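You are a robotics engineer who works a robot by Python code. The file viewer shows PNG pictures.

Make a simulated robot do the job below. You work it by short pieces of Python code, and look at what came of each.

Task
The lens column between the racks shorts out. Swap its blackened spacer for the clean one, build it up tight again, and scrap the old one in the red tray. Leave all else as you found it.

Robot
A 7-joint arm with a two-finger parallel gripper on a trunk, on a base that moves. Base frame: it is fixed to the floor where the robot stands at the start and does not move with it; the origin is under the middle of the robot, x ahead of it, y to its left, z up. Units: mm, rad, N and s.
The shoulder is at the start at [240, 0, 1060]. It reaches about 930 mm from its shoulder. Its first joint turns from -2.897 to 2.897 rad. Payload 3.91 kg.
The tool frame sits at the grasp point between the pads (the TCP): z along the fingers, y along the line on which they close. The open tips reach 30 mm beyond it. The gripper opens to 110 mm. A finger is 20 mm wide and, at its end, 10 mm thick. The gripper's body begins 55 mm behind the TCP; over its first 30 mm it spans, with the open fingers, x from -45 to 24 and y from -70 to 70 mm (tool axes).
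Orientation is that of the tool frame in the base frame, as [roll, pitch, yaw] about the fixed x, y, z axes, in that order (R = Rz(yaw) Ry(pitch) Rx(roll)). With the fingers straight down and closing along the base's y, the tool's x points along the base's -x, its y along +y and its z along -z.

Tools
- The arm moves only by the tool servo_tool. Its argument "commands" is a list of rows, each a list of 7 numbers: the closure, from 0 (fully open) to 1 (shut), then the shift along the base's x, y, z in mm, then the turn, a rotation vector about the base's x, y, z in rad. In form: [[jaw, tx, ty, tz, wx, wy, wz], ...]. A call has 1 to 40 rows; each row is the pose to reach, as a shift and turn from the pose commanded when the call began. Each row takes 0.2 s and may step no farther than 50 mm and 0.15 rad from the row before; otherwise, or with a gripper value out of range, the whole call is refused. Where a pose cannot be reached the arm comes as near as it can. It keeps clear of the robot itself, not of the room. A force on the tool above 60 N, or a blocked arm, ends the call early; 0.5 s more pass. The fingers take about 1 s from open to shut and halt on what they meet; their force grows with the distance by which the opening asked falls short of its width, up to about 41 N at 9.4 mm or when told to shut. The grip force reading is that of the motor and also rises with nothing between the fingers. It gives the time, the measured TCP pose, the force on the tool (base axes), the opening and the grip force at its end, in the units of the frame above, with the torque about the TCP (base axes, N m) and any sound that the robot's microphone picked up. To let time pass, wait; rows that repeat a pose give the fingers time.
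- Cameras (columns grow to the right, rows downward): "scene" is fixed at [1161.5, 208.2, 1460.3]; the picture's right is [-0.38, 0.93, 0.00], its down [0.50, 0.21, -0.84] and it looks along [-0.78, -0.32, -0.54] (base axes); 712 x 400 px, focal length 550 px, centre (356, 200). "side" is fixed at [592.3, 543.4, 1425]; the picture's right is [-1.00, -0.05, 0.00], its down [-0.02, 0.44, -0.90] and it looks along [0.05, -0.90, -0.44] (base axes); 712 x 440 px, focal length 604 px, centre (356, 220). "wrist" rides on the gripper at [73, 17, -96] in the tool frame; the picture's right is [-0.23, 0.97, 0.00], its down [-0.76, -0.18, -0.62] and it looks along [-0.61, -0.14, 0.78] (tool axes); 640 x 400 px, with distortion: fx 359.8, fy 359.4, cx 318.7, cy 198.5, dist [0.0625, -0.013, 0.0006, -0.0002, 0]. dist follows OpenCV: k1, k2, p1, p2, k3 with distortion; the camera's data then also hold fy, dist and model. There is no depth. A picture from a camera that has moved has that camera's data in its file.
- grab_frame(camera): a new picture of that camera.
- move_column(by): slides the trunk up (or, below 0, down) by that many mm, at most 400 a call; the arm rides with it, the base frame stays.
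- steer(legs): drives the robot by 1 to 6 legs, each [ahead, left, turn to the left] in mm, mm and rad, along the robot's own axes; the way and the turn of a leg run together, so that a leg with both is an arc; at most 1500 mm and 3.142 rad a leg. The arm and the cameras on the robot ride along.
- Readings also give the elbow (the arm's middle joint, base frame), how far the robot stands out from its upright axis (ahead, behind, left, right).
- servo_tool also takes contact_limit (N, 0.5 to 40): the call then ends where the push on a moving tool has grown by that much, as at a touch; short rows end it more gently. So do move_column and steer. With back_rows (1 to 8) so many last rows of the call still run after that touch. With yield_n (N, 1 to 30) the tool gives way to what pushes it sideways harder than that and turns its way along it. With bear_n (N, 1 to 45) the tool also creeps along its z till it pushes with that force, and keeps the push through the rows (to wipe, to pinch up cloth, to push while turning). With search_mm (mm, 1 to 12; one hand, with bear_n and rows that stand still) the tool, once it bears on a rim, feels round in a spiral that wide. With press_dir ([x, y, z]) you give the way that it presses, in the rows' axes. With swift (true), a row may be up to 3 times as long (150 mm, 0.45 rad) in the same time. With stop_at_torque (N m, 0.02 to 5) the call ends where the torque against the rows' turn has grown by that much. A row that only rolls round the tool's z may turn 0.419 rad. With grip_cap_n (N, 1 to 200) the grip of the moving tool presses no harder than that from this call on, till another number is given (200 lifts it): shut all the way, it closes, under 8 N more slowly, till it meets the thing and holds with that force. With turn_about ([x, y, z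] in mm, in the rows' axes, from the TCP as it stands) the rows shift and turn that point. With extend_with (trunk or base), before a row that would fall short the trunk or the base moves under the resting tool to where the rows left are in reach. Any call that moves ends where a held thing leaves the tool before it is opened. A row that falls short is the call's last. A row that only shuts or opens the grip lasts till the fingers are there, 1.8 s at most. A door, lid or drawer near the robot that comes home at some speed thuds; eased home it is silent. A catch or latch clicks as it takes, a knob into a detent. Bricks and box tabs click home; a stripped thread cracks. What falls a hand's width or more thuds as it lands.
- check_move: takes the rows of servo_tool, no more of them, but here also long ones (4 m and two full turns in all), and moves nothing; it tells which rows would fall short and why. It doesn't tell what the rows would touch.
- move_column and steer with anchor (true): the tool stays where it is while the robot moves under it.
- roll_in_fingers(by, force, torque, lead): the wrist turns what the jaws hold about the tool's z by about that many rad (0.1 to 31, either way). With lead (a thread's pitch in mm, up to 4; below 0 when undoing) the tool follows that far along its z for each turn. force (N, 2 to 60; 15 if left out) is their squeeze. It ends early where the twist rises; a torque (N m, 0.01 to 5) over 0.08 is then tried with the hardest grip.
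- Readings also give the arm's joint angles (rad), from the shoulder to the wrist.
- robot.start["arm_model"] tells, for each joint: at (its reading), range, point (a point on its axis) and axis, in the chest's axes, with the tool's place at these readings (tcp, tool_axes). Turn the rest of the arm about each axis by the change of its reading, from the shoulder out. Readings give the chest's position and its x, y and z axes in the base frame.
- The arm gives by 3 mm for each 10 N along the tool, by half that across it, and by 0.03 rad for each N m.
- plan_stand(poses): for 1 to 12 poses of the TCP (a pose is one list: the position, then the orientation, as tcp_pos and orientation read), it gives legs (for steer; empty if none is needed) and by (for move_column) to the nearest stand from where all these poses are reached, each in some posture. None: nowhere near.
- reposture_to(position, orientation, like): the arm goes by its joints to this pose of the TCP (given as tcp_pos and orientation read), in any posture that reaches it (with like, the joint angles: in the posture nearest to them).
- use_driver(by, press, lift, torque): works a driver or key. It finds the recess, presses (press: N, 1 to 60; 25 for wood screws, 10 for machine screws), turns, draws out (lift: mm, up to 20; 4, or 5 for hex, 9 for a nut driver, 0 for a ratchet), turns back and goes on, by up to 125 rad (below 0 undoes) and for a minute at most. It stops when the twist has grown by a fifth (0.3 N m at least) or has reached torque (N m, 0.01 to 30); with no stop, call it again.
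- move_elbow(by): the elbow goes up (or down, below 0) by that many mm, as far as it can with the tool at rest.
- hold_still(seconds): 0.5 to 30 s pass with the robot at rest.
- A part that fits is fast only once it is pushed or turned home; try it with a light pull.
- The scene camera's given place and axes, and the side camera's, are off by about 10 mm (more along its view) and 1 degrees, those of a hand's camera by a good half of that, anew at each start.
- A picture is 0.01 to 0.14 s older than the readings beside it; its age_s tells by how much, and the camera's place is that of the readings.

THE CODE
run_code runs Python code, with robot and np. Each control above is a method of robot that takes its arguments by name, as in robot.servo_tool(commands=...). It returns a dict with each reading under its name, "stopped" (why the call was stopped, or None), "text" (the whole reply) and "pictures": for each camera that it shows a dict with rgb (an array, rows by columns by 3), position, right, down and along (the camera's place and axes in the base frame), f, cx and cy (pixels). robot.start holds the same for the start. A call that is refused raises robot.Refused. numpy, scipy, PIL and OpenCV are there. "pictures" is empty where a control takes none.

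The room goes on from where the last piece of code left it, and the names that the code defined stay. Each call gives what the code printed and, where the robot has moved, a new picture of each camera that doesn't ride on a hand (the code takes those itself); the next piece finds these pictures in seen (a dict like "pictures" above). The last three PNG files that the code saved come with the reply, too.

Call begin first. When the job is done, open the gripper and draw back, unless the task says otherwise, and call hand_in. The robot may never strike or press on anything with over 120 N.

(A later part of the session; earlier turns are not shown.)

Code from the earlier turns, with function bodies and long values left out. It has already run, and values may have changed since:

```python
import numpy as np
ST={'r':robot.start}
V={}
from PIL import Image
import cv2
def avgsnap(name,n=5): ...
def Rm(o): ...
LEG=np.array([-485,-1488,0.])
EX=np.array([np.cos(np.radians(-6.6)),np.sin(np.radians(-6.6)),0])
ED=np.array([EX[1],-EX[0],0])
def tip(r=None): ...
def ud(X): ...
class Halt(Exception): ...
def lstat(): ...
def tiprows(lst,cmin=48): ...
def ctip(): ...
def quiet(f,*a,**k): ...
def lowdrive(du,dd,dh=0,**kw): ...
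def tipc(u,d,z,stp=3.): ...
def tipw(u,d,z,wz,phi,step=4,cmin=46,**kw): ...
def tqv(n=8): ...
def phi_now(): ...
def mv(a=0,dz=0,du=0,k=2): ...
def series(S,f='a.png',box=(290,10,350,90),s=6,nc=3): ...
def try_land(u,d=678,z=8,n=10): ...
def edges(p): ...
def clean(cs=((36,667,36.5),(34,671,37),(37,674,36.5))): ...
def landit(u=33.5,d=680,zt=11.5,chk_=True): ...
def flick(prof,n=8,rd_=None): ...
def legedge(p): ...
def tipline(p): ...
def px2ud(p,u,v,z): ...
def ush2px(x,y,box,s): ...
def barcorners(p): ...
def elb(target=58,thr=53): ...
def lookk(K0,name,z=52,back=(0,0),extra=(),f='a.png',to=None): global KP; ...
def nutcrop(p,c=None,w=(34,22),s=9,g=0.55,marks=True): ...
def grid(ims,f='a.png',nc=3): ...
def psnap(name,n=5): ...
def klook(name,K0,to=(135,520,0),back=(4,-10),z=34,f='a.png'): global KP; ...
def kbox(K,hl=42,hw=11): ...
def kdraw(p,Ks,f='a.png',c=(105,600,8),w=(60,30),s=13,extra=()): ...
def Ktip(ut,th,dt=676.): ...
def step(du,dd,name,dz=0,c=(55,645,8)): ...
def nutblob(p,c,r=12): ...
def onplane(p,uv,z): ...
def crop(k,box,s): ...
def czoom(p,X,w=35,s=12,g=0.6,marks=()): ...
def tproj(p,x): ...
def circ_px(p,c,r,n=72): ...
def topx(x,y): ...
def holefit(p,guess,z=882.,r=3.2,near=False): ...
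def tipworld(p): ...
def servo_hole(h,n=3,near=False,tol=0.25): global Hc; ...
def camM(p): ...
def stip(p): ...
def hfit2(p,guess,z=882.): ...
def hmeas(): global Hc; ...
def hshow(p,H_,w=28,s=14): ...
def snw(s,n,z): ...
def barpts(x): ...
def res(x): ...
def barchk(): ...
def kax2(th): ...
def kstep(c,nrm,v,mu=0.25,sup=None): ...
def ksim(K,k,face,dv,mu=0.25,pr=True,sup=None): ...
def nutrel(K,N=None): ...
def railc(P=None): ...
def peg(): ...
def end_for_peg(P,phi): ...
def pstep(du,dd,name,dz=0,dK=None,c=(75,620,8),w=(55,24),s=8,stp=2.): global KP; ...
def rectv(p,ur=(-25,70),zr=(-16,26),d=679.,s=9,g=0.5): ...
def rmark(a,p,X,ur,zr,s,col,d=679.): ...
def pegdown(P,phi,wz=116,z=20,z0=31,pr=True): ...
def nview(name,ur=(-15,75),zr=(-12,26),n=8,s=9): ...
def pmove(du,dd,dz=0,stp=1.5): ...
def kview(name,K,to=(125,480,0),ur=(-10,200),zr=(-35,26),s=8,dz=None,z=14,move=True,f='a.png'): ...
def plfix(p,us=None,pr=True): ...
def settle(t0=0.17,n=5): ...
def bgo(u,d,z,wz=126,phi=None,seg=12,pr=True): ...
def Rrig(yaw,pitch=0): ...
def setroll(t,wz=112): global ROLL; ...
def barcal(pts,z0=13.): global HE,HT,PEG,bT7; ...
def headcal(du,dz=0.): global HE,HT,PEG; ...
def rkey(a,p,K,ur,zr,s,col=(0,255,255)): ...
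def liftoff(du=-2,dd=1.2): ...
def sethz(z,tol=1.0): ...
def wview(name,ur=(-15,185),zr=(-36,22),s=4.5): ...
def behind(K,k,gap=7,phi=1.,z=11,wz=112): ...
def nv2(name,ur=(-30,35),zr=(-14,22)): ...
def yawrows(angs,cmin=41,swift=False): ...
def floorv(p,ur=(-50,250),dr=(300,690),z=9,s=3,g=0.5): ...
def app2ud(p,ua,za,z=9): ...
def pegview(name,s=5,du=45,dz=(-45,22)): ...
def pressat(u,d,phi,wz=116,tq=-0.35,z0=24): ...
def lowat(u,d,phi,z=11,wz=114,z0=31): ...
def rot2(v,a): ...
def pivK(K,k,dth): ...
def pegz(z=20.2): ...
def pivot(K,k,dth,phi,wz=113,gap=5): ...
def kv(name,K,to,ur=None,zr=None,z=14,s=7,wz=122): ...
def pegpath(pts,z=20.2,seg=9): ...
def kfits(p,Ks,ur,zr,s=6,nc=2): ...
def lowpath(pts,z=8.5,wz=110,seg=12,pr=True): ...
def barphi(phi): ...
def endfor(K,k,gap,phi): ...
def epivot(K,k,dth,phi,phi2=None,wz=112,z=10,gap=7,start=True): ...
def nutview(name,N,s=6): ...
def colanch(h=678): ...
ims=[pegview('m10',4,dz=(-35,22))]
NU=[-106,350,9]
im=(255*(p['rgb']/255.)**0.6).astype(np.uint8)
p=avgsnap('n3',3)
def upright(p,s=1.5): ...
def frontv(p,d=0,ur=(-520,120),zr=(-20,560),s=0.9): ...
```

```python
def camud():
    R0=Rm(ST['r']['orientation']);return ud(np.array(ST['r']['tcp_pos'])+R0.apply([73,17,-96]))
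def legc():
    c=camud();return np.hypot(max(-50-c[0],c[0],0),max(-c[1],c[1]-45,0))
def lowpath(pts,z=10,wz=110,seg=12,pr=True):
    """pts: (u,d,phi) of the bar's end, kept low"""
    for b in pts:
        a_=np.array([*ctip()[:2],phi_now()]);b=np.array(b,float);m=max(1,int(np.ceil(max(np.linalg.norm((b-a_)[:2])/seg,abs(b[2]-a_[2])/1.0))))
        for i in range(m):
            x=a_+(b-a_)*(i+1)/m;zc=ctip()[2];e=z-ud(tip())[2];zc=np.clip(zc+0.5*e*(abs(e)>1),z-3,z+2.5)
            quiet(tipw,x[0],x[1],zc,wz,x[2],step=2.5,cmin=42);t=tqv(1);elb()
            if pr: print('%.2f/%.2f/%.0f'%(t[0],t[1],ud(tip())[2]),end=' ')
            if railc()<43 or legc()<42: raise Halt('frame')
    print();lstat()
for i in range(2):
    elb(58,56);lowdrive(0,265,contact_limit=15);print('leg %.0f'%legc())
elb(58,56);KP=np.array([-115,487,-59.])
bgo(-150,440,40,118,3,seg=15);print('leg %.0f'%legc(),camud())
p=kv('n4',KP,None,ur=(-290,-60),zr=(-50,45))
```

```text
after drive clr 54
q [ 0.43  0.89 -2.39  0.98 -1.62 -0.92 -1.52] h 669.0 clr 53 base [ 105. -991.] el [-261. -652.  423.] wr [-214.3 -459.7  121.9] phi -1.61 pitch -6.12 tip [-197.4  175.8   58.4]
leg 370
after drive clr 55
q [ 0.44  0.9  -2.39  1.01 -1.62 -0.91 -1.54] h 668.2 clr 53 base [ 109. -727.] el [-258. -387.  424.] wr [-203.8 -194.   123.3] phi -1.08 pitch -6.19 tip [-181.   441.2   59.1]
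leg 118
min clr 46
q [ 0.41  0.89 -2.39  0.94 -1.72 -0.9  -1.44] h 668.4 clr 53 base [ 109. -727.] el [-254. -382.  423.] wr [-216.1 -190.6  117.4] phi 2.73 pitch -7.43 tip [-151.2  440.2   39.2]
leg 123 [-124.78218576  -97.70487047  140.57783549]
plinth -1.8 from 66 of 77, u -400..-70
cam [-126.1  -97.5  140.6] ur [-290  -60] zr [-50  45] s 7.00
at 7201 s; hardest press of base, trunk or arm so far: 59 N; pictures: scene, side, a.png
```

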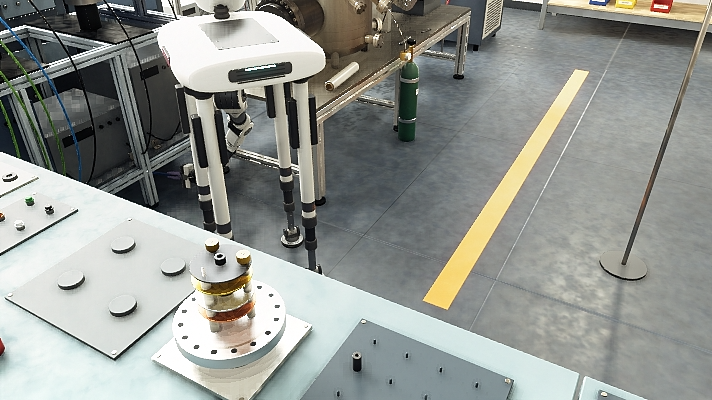

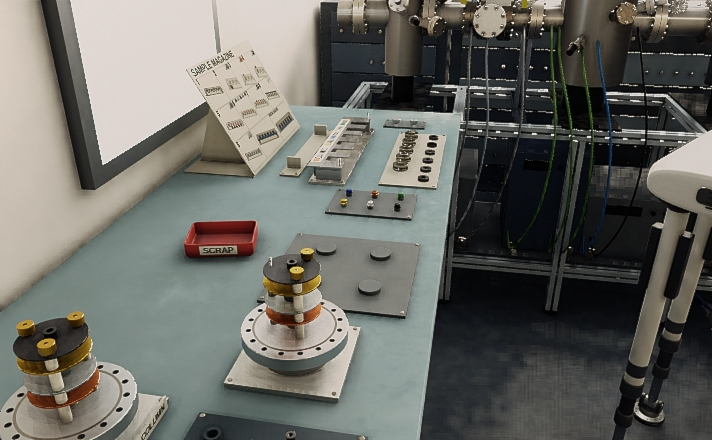

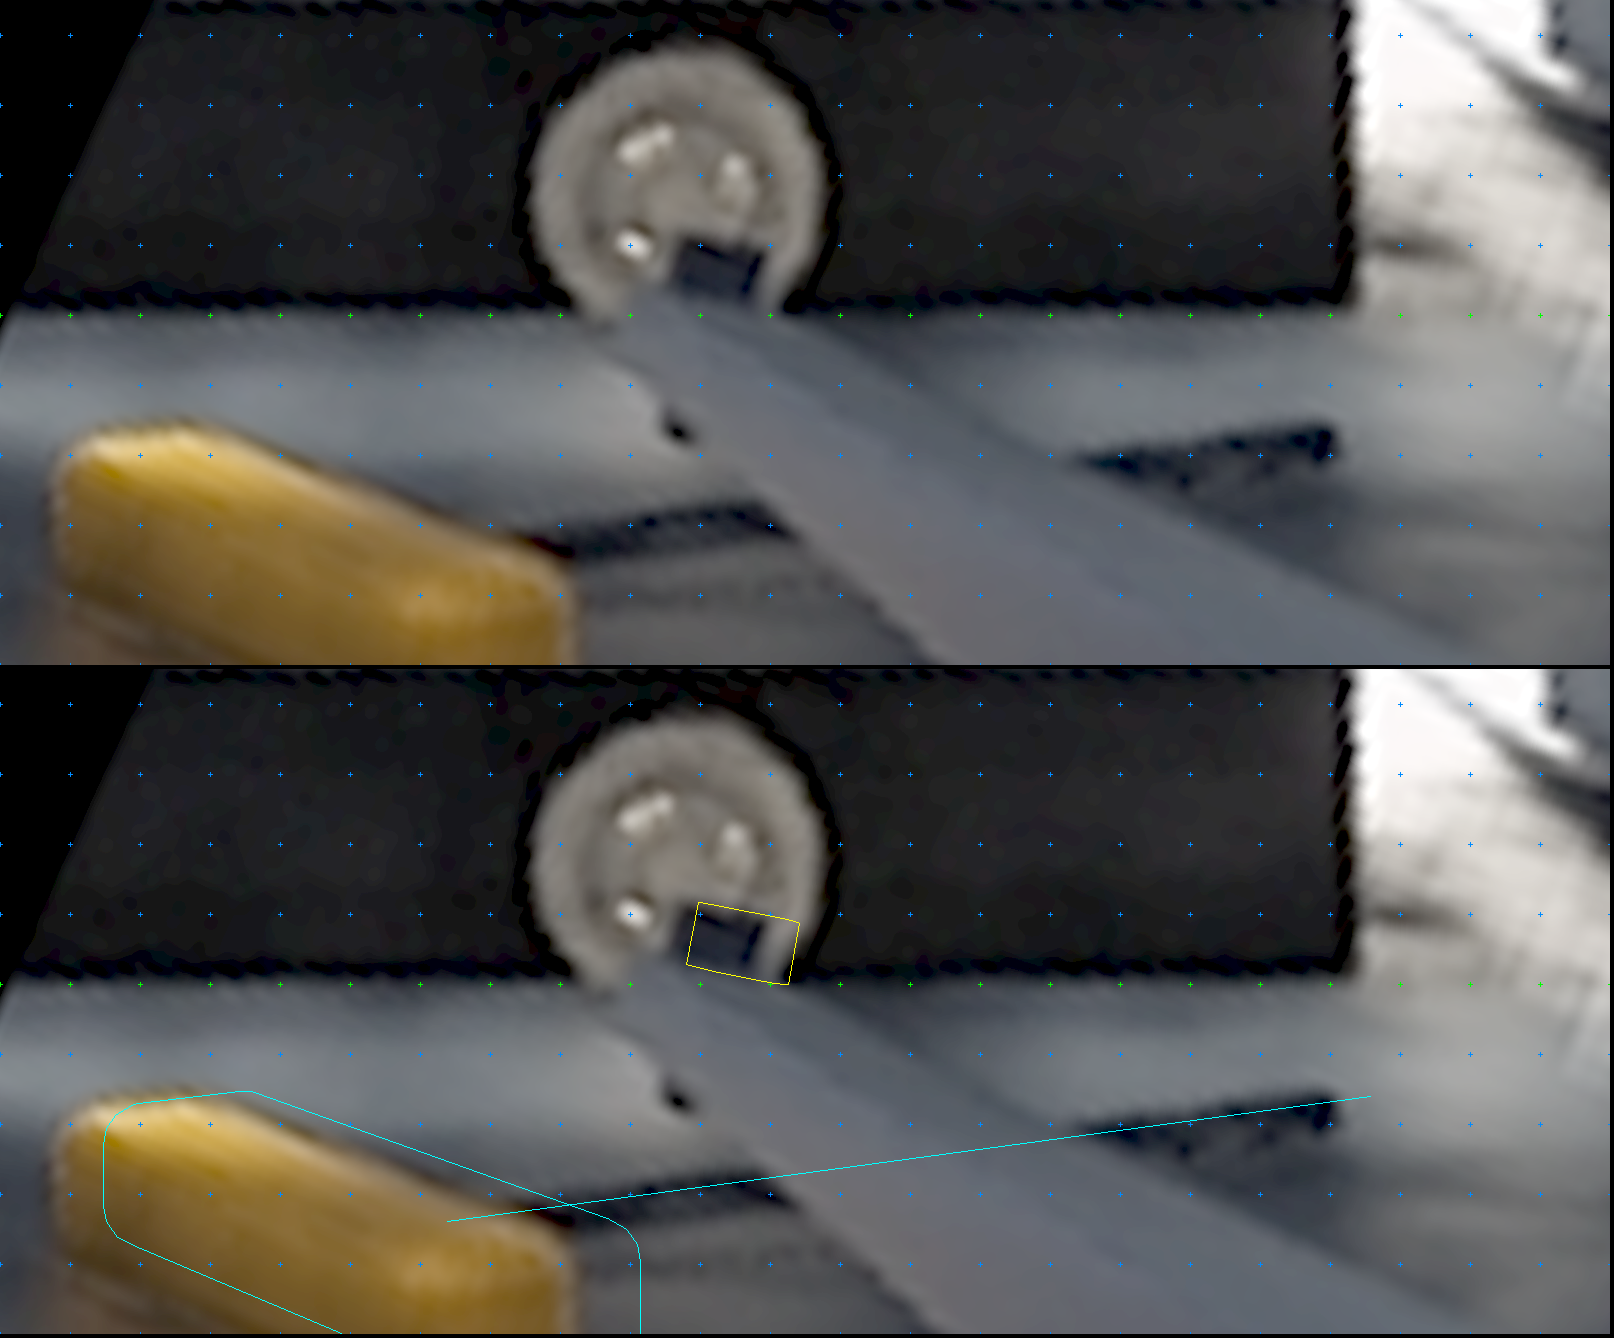

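```python
headcal(2.1);KP=np.array([-109,484,-58.]);PU=np.array([-157,672.])
KP=epivot(KP,-28,54,6,2,z=10.5)
pmove(0,-6,0,2);print('leg %.0f'%legc())
p=kv('o1',KP,None,ur=(-230,-50),zr=(-55,42))
```

```text
end z 9.8 [0.29  0.04  0.601] peg [-101.6  441.6   11.9]
end [-100.9  453.2    8.3]
0.27/0.06/11 0.28/-0.01/9 0.28/0.06/9 0.28/0.02/11 0.33/0.04/11 0.29/0.02/10 0.30/0.04/10 0.31/-0.02/10 
q [ 0.03  0.9  -2.54  0.58 -1.38 -0.95 -1.22] h 666.2 clr 53 base [ 109. -727.] el [-183. -316.  420.] wr [-211.2 -126.3  111.3] phi 2.03 pitch -9.59 tip [-152.1  501.9    9.8]
K2 [-129.1  512.2   -4. ] tip [-138.9  652.8]
peg [-152.4  484.2   12. ] [ 0.305 -0.01   0.315] clr 53 rail 147
leg 79
plinth 0.8 from 65 of 66, u -400..-91
cam [-121.2  -34.1  131.5] ur [-230  -50] zr [-55  42] s 7.00
at 7234 s; hardest press of base, trunk or arm so far: 59 N; pictures: scene, side, a.png
```

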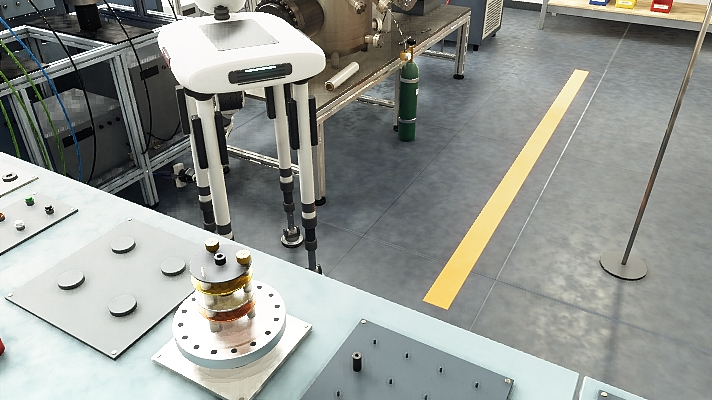

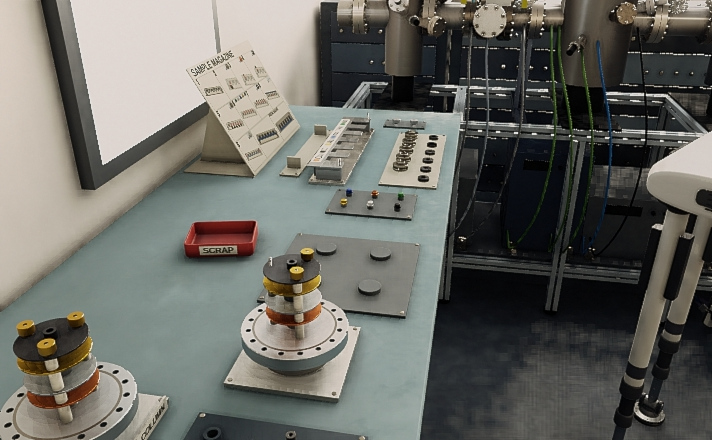

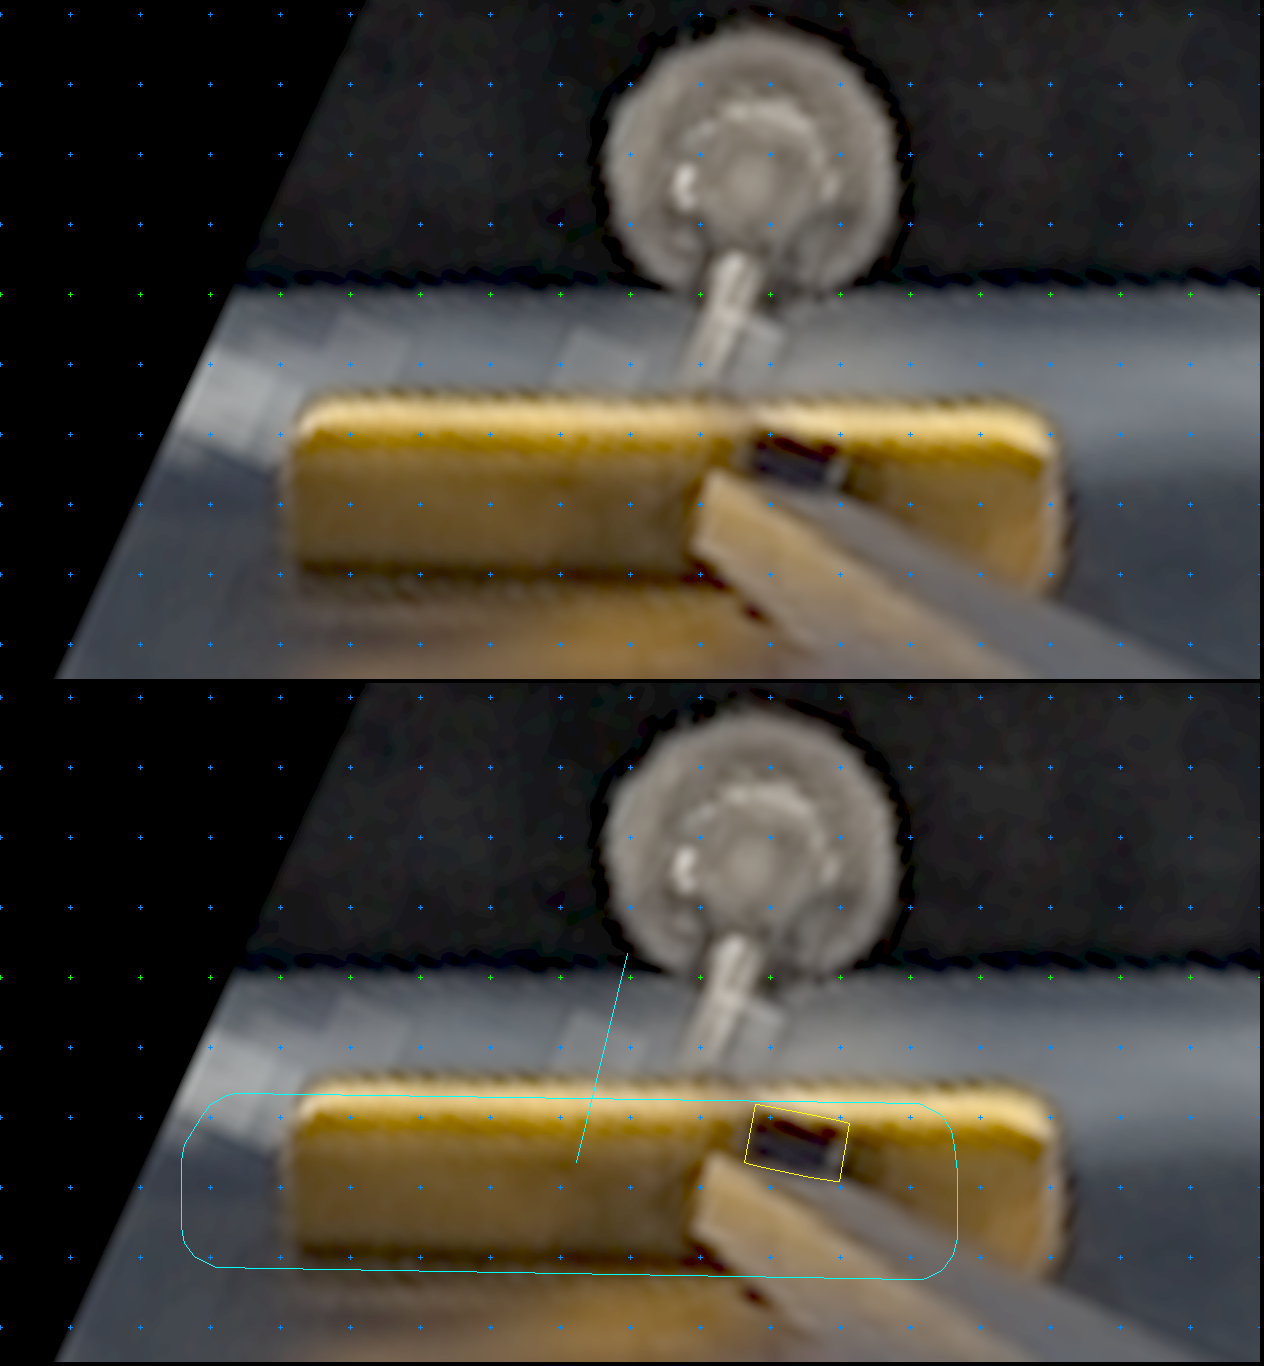

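```python
KP=np.array([-140.5,518,-5.5])
quiet(tipc,*ctip()[:2],40);elb();bgo(-200,440,42,118,0,seg=15,pr=False);colanch(680);elb(58,56)
lowdrive(-5,92,contact_limit=15);elb();print('leg %.0f'%legc())
lowat(-203,534,1,z=10.5,wz=112,z0=36)
p=kv('o2',KP,None,ur=(-230,-70),zr=(-50,42))
```

```text
q [ 0.38  0.88 -2.42  0.84 -1.68 -0.94 -1.37] h 679.2 clr 59 base [ 109. -727.] el [-245. -378.  429.] wr [-238.4 -194.4  118.1] phi 0.04 pitch -7.31 tip [-201.1  439.    41.8]
after drive clr 58
q [ 0.39  0.88 -2.4   0.85 -1.7  -0.93 -1.38] h 677.0 clr 56 base [ 106. -633.] el [-252. -290.  427.] wr [-241.2 -101.5  119. ] phi 0.04 pitch -7.31 tip [-203.9  531.9   42.7]
leg 105
end z 11.8 [0.321 0.    0.196] peg [-203.5  522.3   13.6]
end [-203.5  533.8   11.5]
plinth 1.3 from 50 of 50, u -400..-178
cam [-163.1    3.4  131.4] ur [-230  -70] zr [-50  42] s 7.00
at 7255 s; hardest press of base, trunk or arm so far: 59 N; pictures: scene, side, a.png
```

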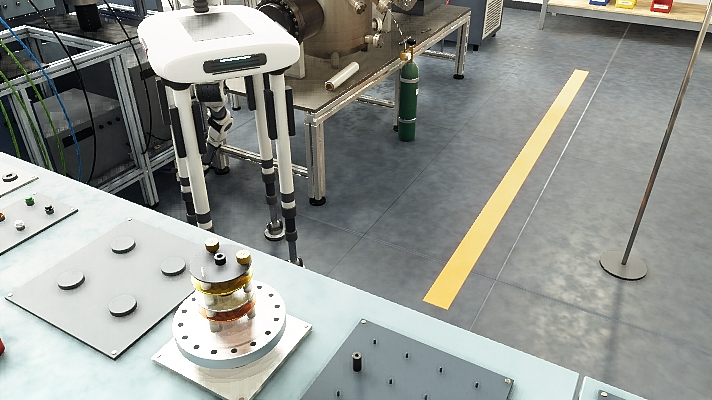

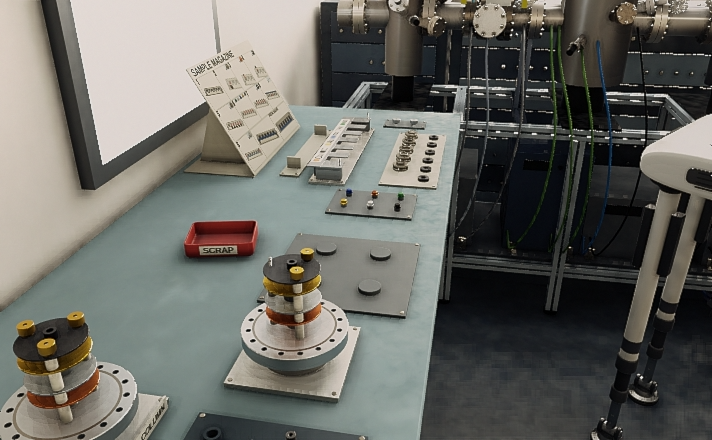

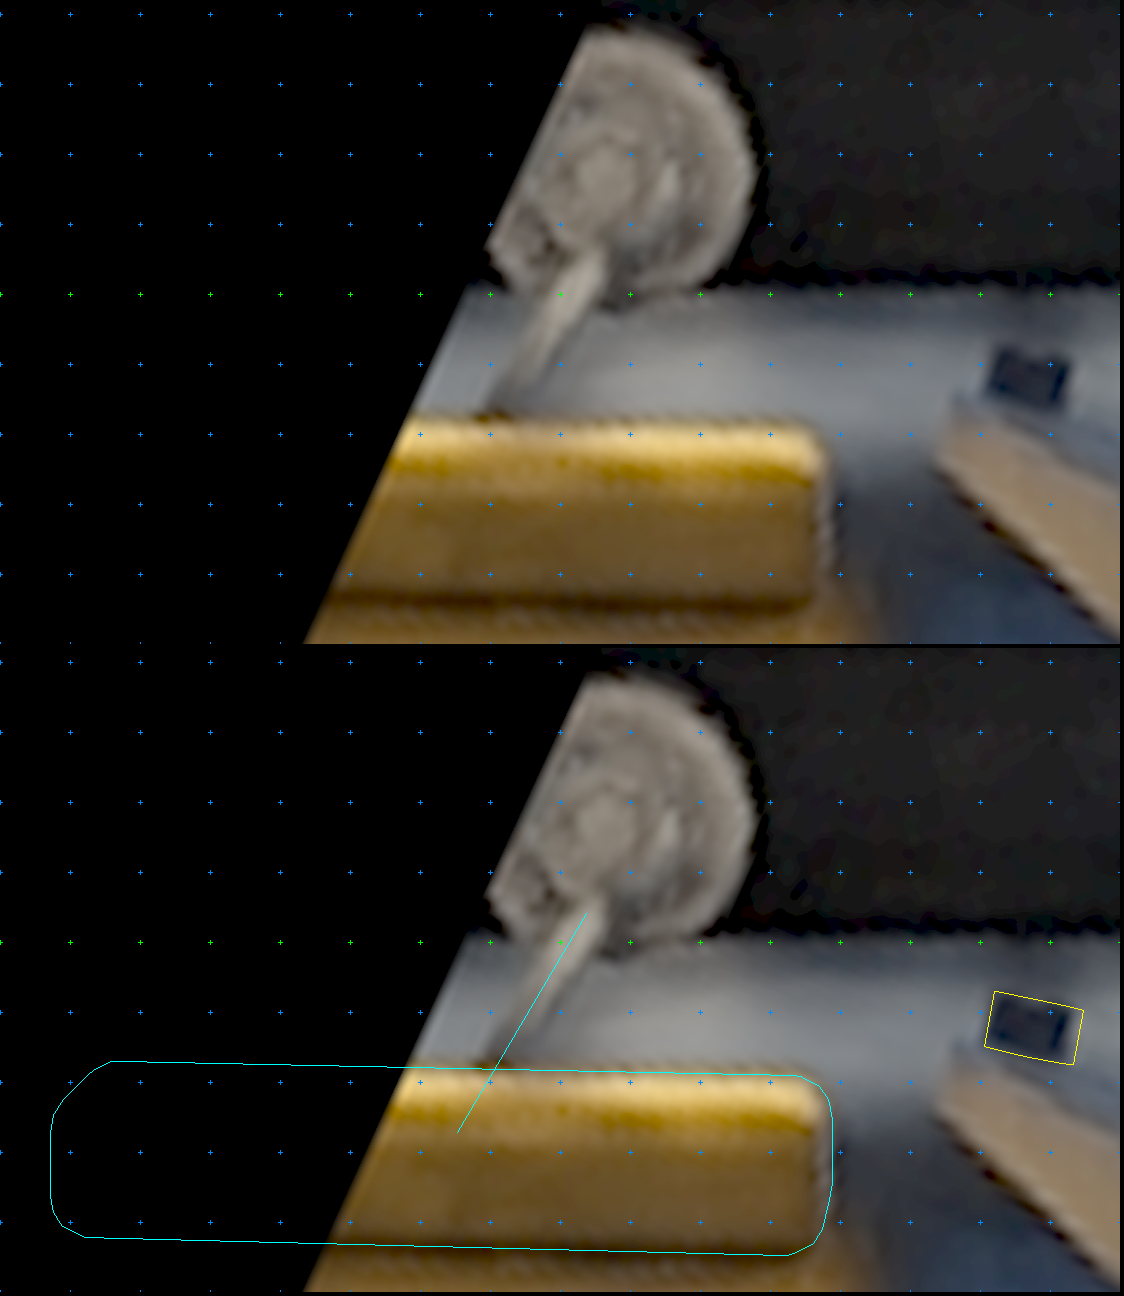

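```python
lowpath([(-192,534,1.3),(-184,534,1.6)],z=10.5,wz=112,seg=5)
KP=np.array([-134,519,-1.]);p=kv('o3',KP,None,ur=(-220,-70),zr=(-50,42))
```

```text
0.30/0.00/12 0.28/0.01/12 0.30/0.01/13 0.30/0.00/8 0.32/0.00/12 
q [ 0.36  0.84 -2.35  0.77 -1.79 -0.88 -1.31] h 679.2 clr 52 base [ 106. -633.] el [-238. -285.  420.] wr [-239.1  -93.5  112.7] phi 1.80 pitch -9.54 tip [-182.5  535.    11.8]
plinth 2.3 from 53 of 56, u -400..-124
cam [-150.6    2.6  132.2] ur [-220  -70] zr [-50  42] s 7.00
at 7265 s; hardest press of base, trunk or arm so far: 59 N; pictures: scene, side, a.png
```

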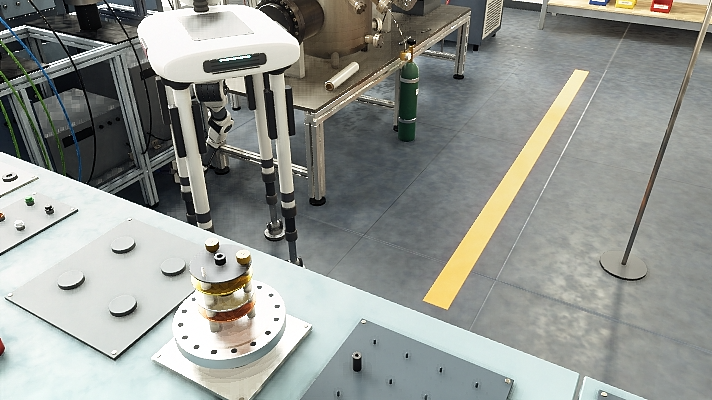

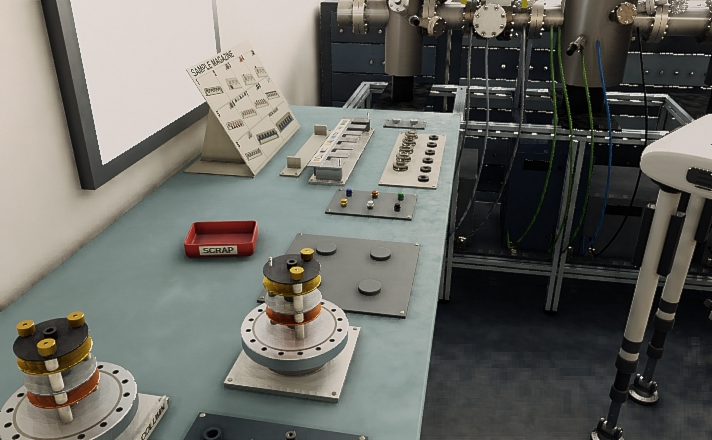

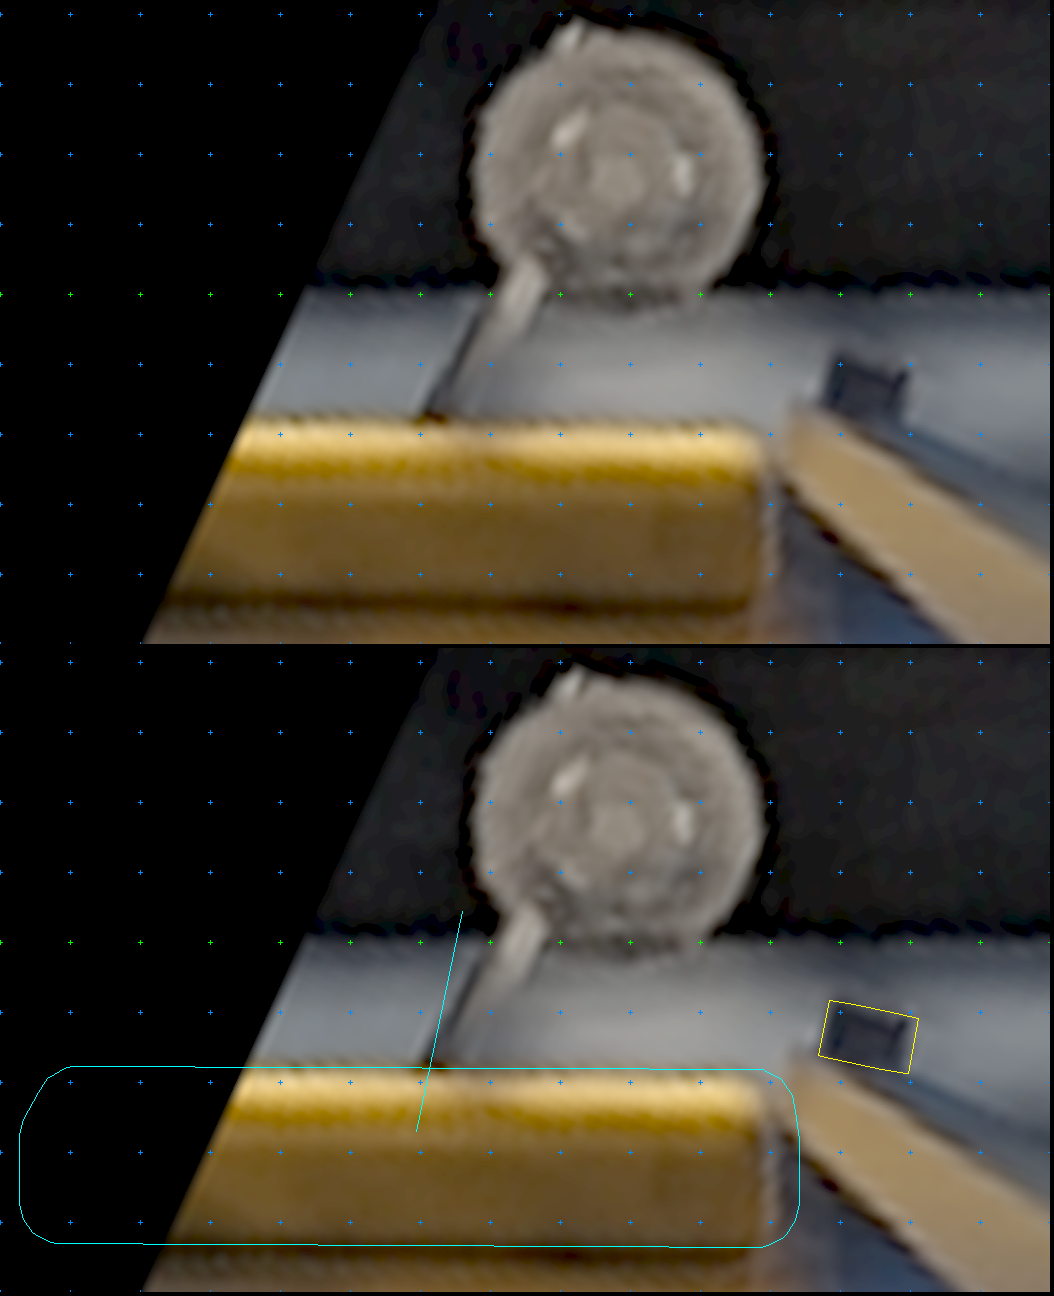

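```python
KP=np.array([-132.5,519,-5.3]);s_,n_=kax2(KP[2])
pmove(-5,0,0,2);E=endfor(KP,0,8,4);lowat(E[0],E[1],4,z=10.5,wz=112);print('leg %.0f'%legc())
def ptv(name,ur=(-195,-115),zr=(-22,42),s=5): V[name]=plfix(avgsnap(name,5),pr=False);return rectv(V[name],ur,zr,s=s)
ims=[ptv('p0')]
for i in range(10):
    quiet(tiprows,[(s_[0],s_[1],0),(2*s_[0],2*s_[1],0),(2*s_[0],2*s_[1],0)],cmin=41);t=tqv(5);print(ud(tip()).round(1),t);elb()
    if i%2==1: ims.append(ptv('p1%d'%i))
    if t[2]<-1.5: break
ims.append(ptv('p2'));grid(ims,nc=4)
```

```text
peg [-187.6  521.5   12.3] [0.326 0.025 0.377] clr 48 rail 115
end z 10.5 [0.3   0.02  0.473] peg [-123.4  491.    12.9]
end [-122.7  502.8   10.8]
leg 69
[-123.5  504.6   11.9] [0.294 0.008 0.204]
[-124.2  506.1   10.9] [0.323 0.006 0.243]
[-122.9  508.1    8.9] [ 0.301 -0.02   0.411]
[-125.1  508.9   10.1] [0.314 0.024 0.309]
[-124.4  512.     9.7] [ 0.296 -0.006  0.497]
[-124.8  513.9    9.9] [0.292 0.004 0.033]
[-124.3  517.5   10.2] [ 0.314  0.018 -0.143]
[-124.8  518.4    9.4] [0.312 0.018 0.314]
[-123.8  520.2   10. ] [ 0.321  0.074 -1.999]
at 7317 s; hardest press of base, trunk or arm so far: 59 N; pictures: scene, side, a.png
```

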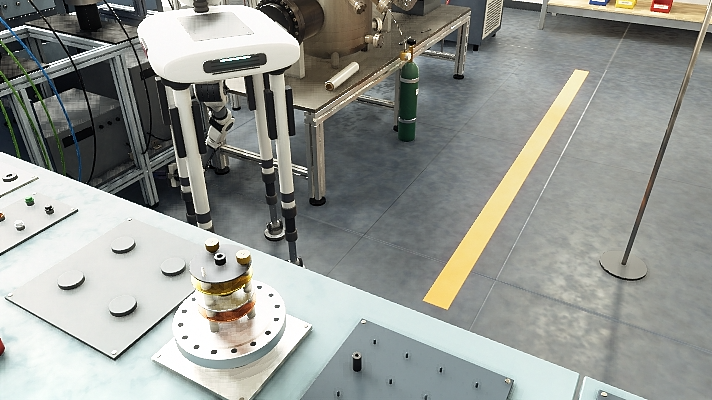

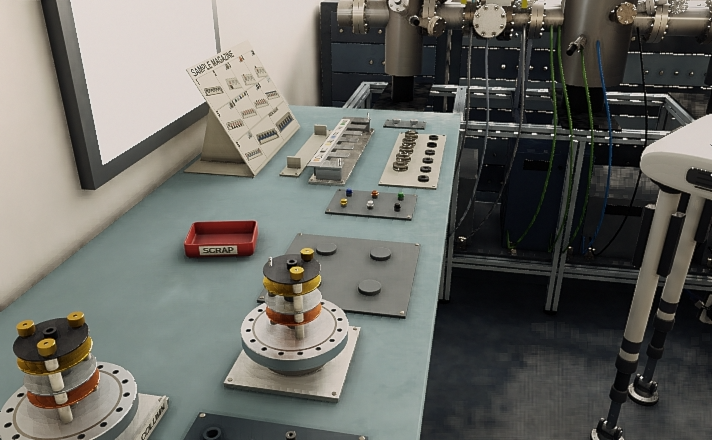

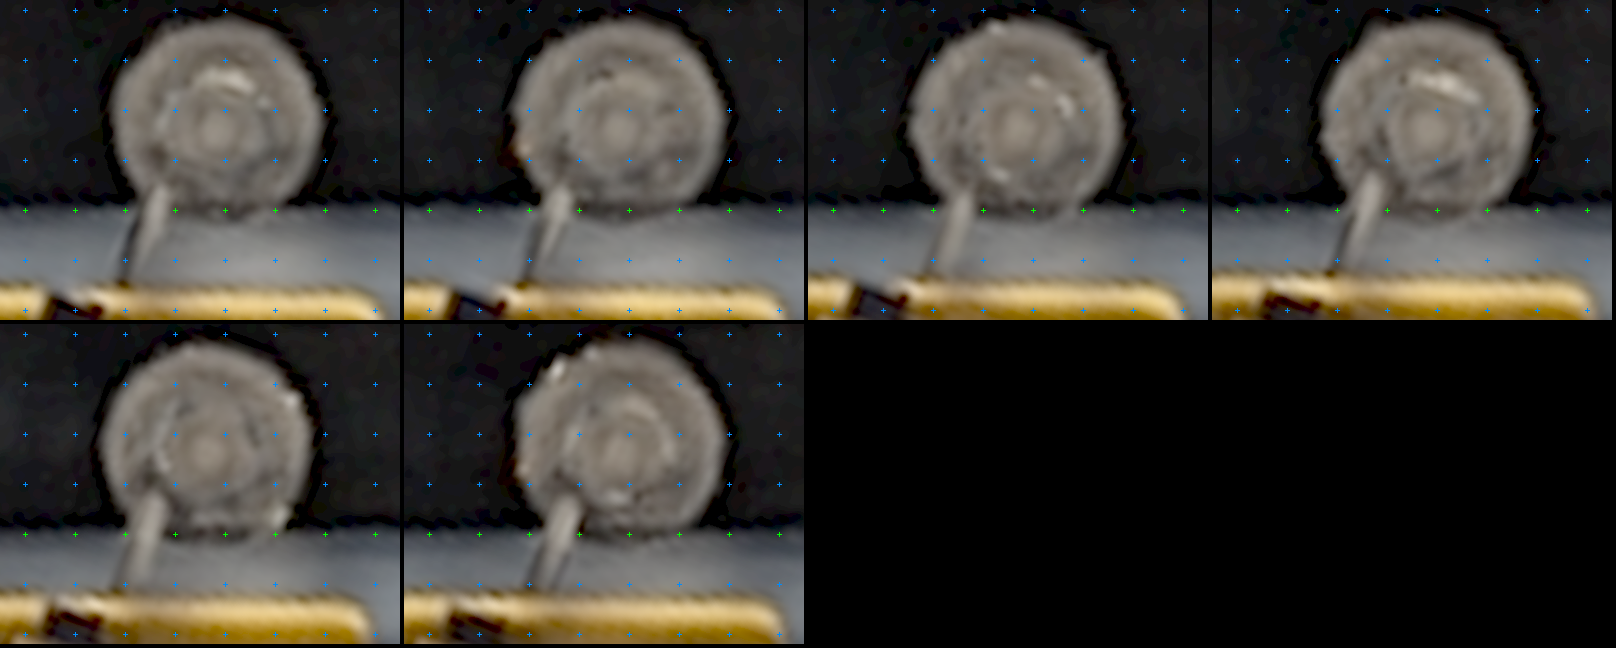

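```python
pmove(0.5,-6,0,1.5);KP=np.array([-133.3,527.3,-5.3]);FACE_D=671.
lowat(-190,541,2.5,z=10.5,wz=112)
lowpath([(-183,541,2.5),(-168.5,539,3.2)],z=10.5,wz=112,seg=5);print('leg %.0f'%legc())
KP=np.array([-120,526,-4.]);p=kv('p3',KP,None,ur=(-210,-70),zr=(-45,42),s=6)
```

```text
peg [-124.3  503.2   11.7] [0.306 0.005 0.053] clr 46 rail 129
end z 11.1 [ 0.271  0.02  -0.305] peg [-190.7  529.7   13.3]
end [-190.3  541.5   11.3]
0.30/0.01/12 0.30/0.02/13 0.31/0.01/11 0.24/-0.12/9 0.30/0.00/11 
q [ 0.31  0.86 -2.39  0.74 -1.76 -0.91 -1.27] h 677.5 clr 54 base [ 106. -633.] el [-233. -275.  422.] wr [-241.6  -87.6  111.9] phi 3.55 pitch -9.57 tip [-165.9  538.8   10.8]
leg 99
plinth 0.1 from 54 of 58, u -391..-103
cam [-151.     6.2  130.7] ur [-210  -70] zr [-45  42] s 6.00
at 7346 s; hardest press of base, trunk or arm so far: 59 N; pictures: scene, side, a.png
```

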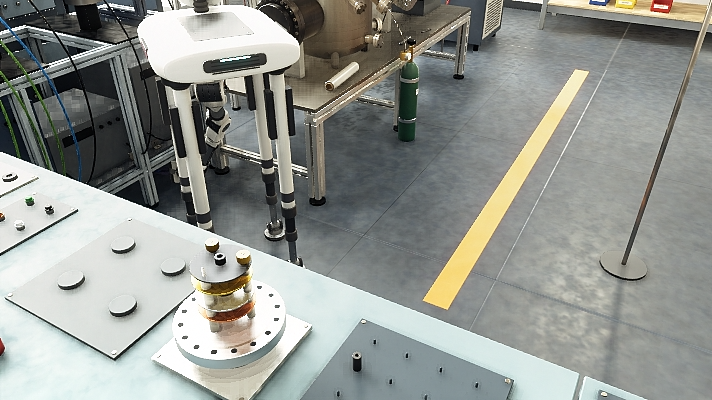

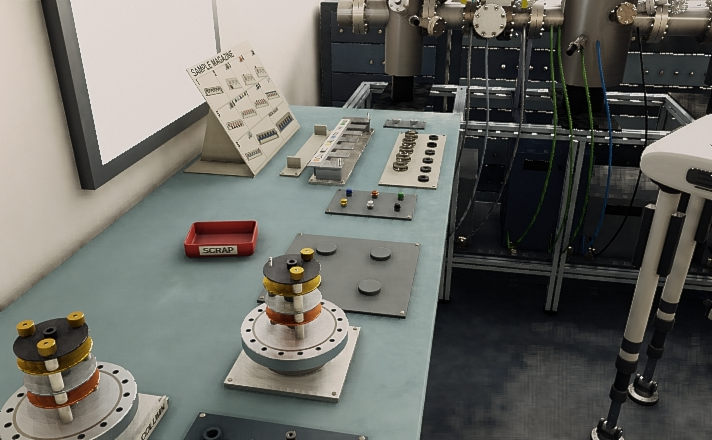

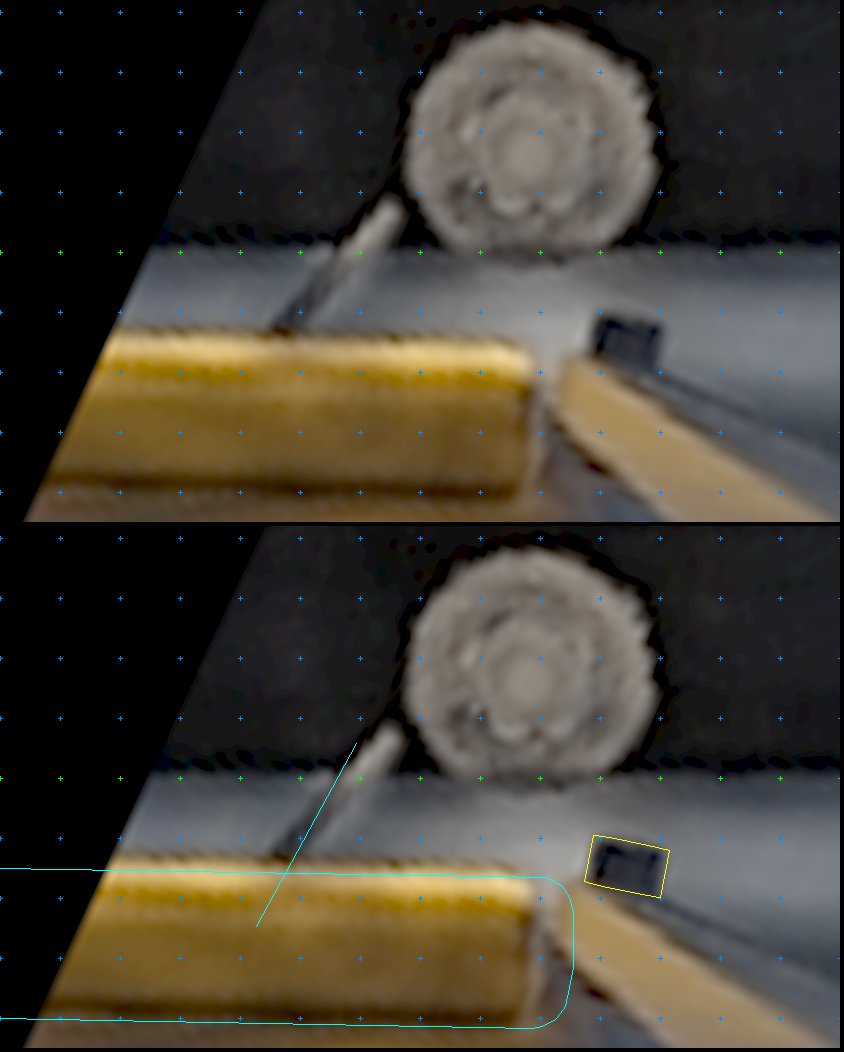

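```python
KP=np.array([-115.5,527.3,-8.]);s_,n_=kax2(KP[2])
pmove(-5,0,0,2);E=endfor(KP,0,7,5.5);lowat(E[0],E[1],5.5,z=10.5,wz=112);print('leg %.0f'%legc())
ims=[ptv('q0',ur=(-215,-115),s=4)]
E=endfor(KP,0,-8,5.5);lowpath([(E[0],E[1],5.5)],z=10.5,wz=112,seg=4);print(tqv(5));KP[:2]+=8*s_;ims.append(ptv('q1',ur=(-215,-115),s=4))
E0=endfor(KP,0,4,5.5);E=endfor(KP,24,4,7.5);lowpath([(*E0,5.5),(*E,7.5)],z=10.5,wz=112);print('leg %.0f'%legc())
KP=epivot(KP,24,-7,7.5,z=10.5,start=False);ims.append(ptv('q2',ur=(-215,-115),s=4))
KP=epivot(KP,24,-7,7.5,z=10.5,start=False);ims.append(ptv('q3',ur=(-215,-115),s=4));grid(ims,nc=4)
```

```text
peg [-170.6  527.8   13.7] [0.289 0.    0.284] clr 51 rail 108
end z 11.0 [ 0.29  -0.01   0.376] peg [-106.2  499.5   13. ]
end [-104.9  511.3   11.1]
leg 62
0.28/0.02/12 0.28/-0.03/6 0.31/0.05/11 0.31/0.06/11 
q [ 0.34  0.86 -2.4   0.87 -1.74 -0.89 -1.39] h 677.1 clr 54 base [ 106. -633.] el [-239. -280.  422.] wr [-206.   -98.5  111.8] phi 5.63 pitch -9.49 tip [-107.6  524.9   11.5]
[0.302 0.028 0.044]
0.29/0.01/10 0.30/0.04/12 0.33/0.00/8 
q [ 0.32  0.86 -2.39  0.86 -1.77 -0.88 -1.37] h 676.9 clr 54 base [ 106. -633.] el [-237. -277.  421.] wr [-202.1  -93.9  112. ] phi 7.46 pitch -9.82 tip [-83.9 525.5   8.3]
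leg 54
0.31/0.01/10 0.32/0.05/9 
q [ 0.29  0.84 -2.36  0.81 -1.79 -0.87 -1.33] h 678.1 clr 53 base [ 106. -633.] el [-227. -270.  420.] wr [-202.6  -81.8  113.3] phi 7.45 pitch -9.85 tip [-84.5 537.5   9. ]
K2 [-117.2  539.8  -15. ] tip [-153.7  676. ]
0.30/0.01/9 0.39/0.37/11 
q [ 0.28  0.81 -2.28  0.75 -1.91 -0.85 -1.27] h 678.9 clr 47 base [ 106. -633.] el [-218. -273.  413.] wr [-204.6  -75.   111.3] phi 7.77 pitch -9.47 tip [-82.9 544.3  11.3]
K2 [-118.3  544.4  -22. ] tip [-171.1  675.1]
at 7392 s; hardest press of base, trunk or arm so far: 59 N; pictures: scene, side, a.png
```

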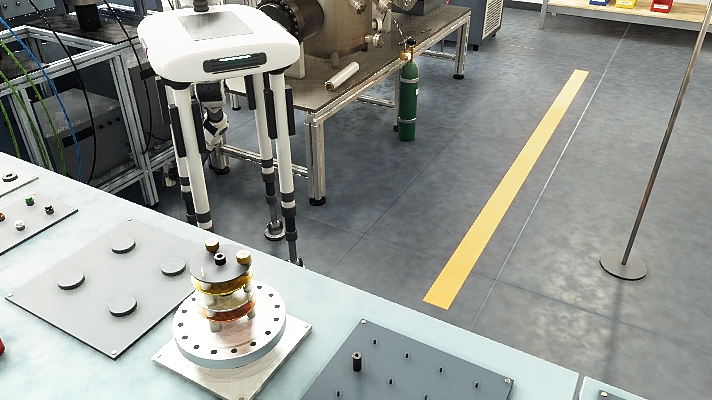

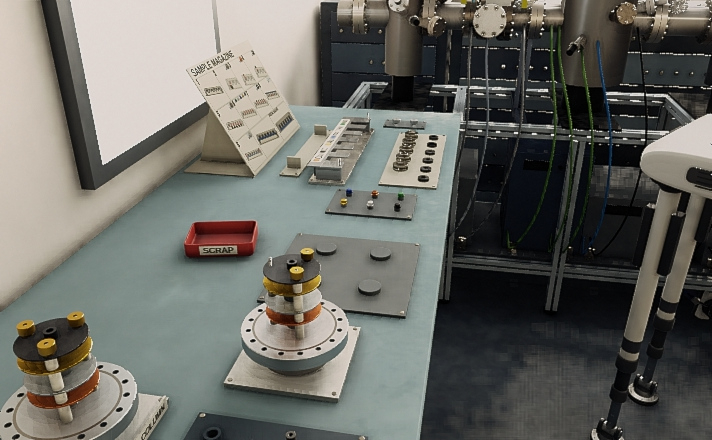

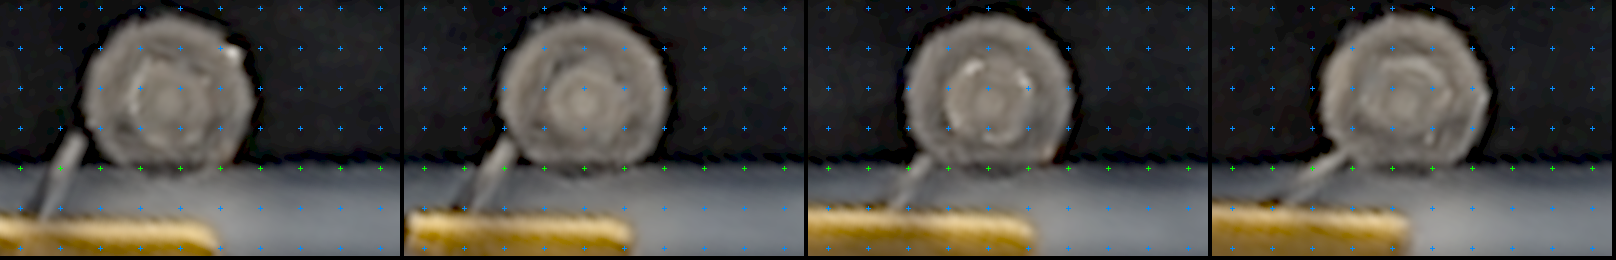

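```python
print(tqv(6));pmove(0.5,-6,0,1.5);print(tqv(3))
KP=np.array([-118,543,-14.]);quiet(tipc,*ctip()[:2],32);elb();bgo(-135,500,30,116,3.5,seg=15,pr=False);quiet(tipc,-135,500,14);elb()
p=kv('q4',KP,None,ur=(-210,-50),zr=(-45,42),s=7)
```

```text
[ 0.306  0.085 -0.113]
peg [-86.1 527.1  15. ] [0.29  0.005 0.136] clr 47 rail 105
[ 0.304 -0.01   0.18 ]
plinth 0.7 from 39 of 39, u -373..-184
cam [-120.3  -32.3  136.4] ur [-210  -50] zr [-45  42] s 7.00
at 7413 s; hardest press of base, trunk or arm so far: 59 N; pictures: scene, side, a.png
```

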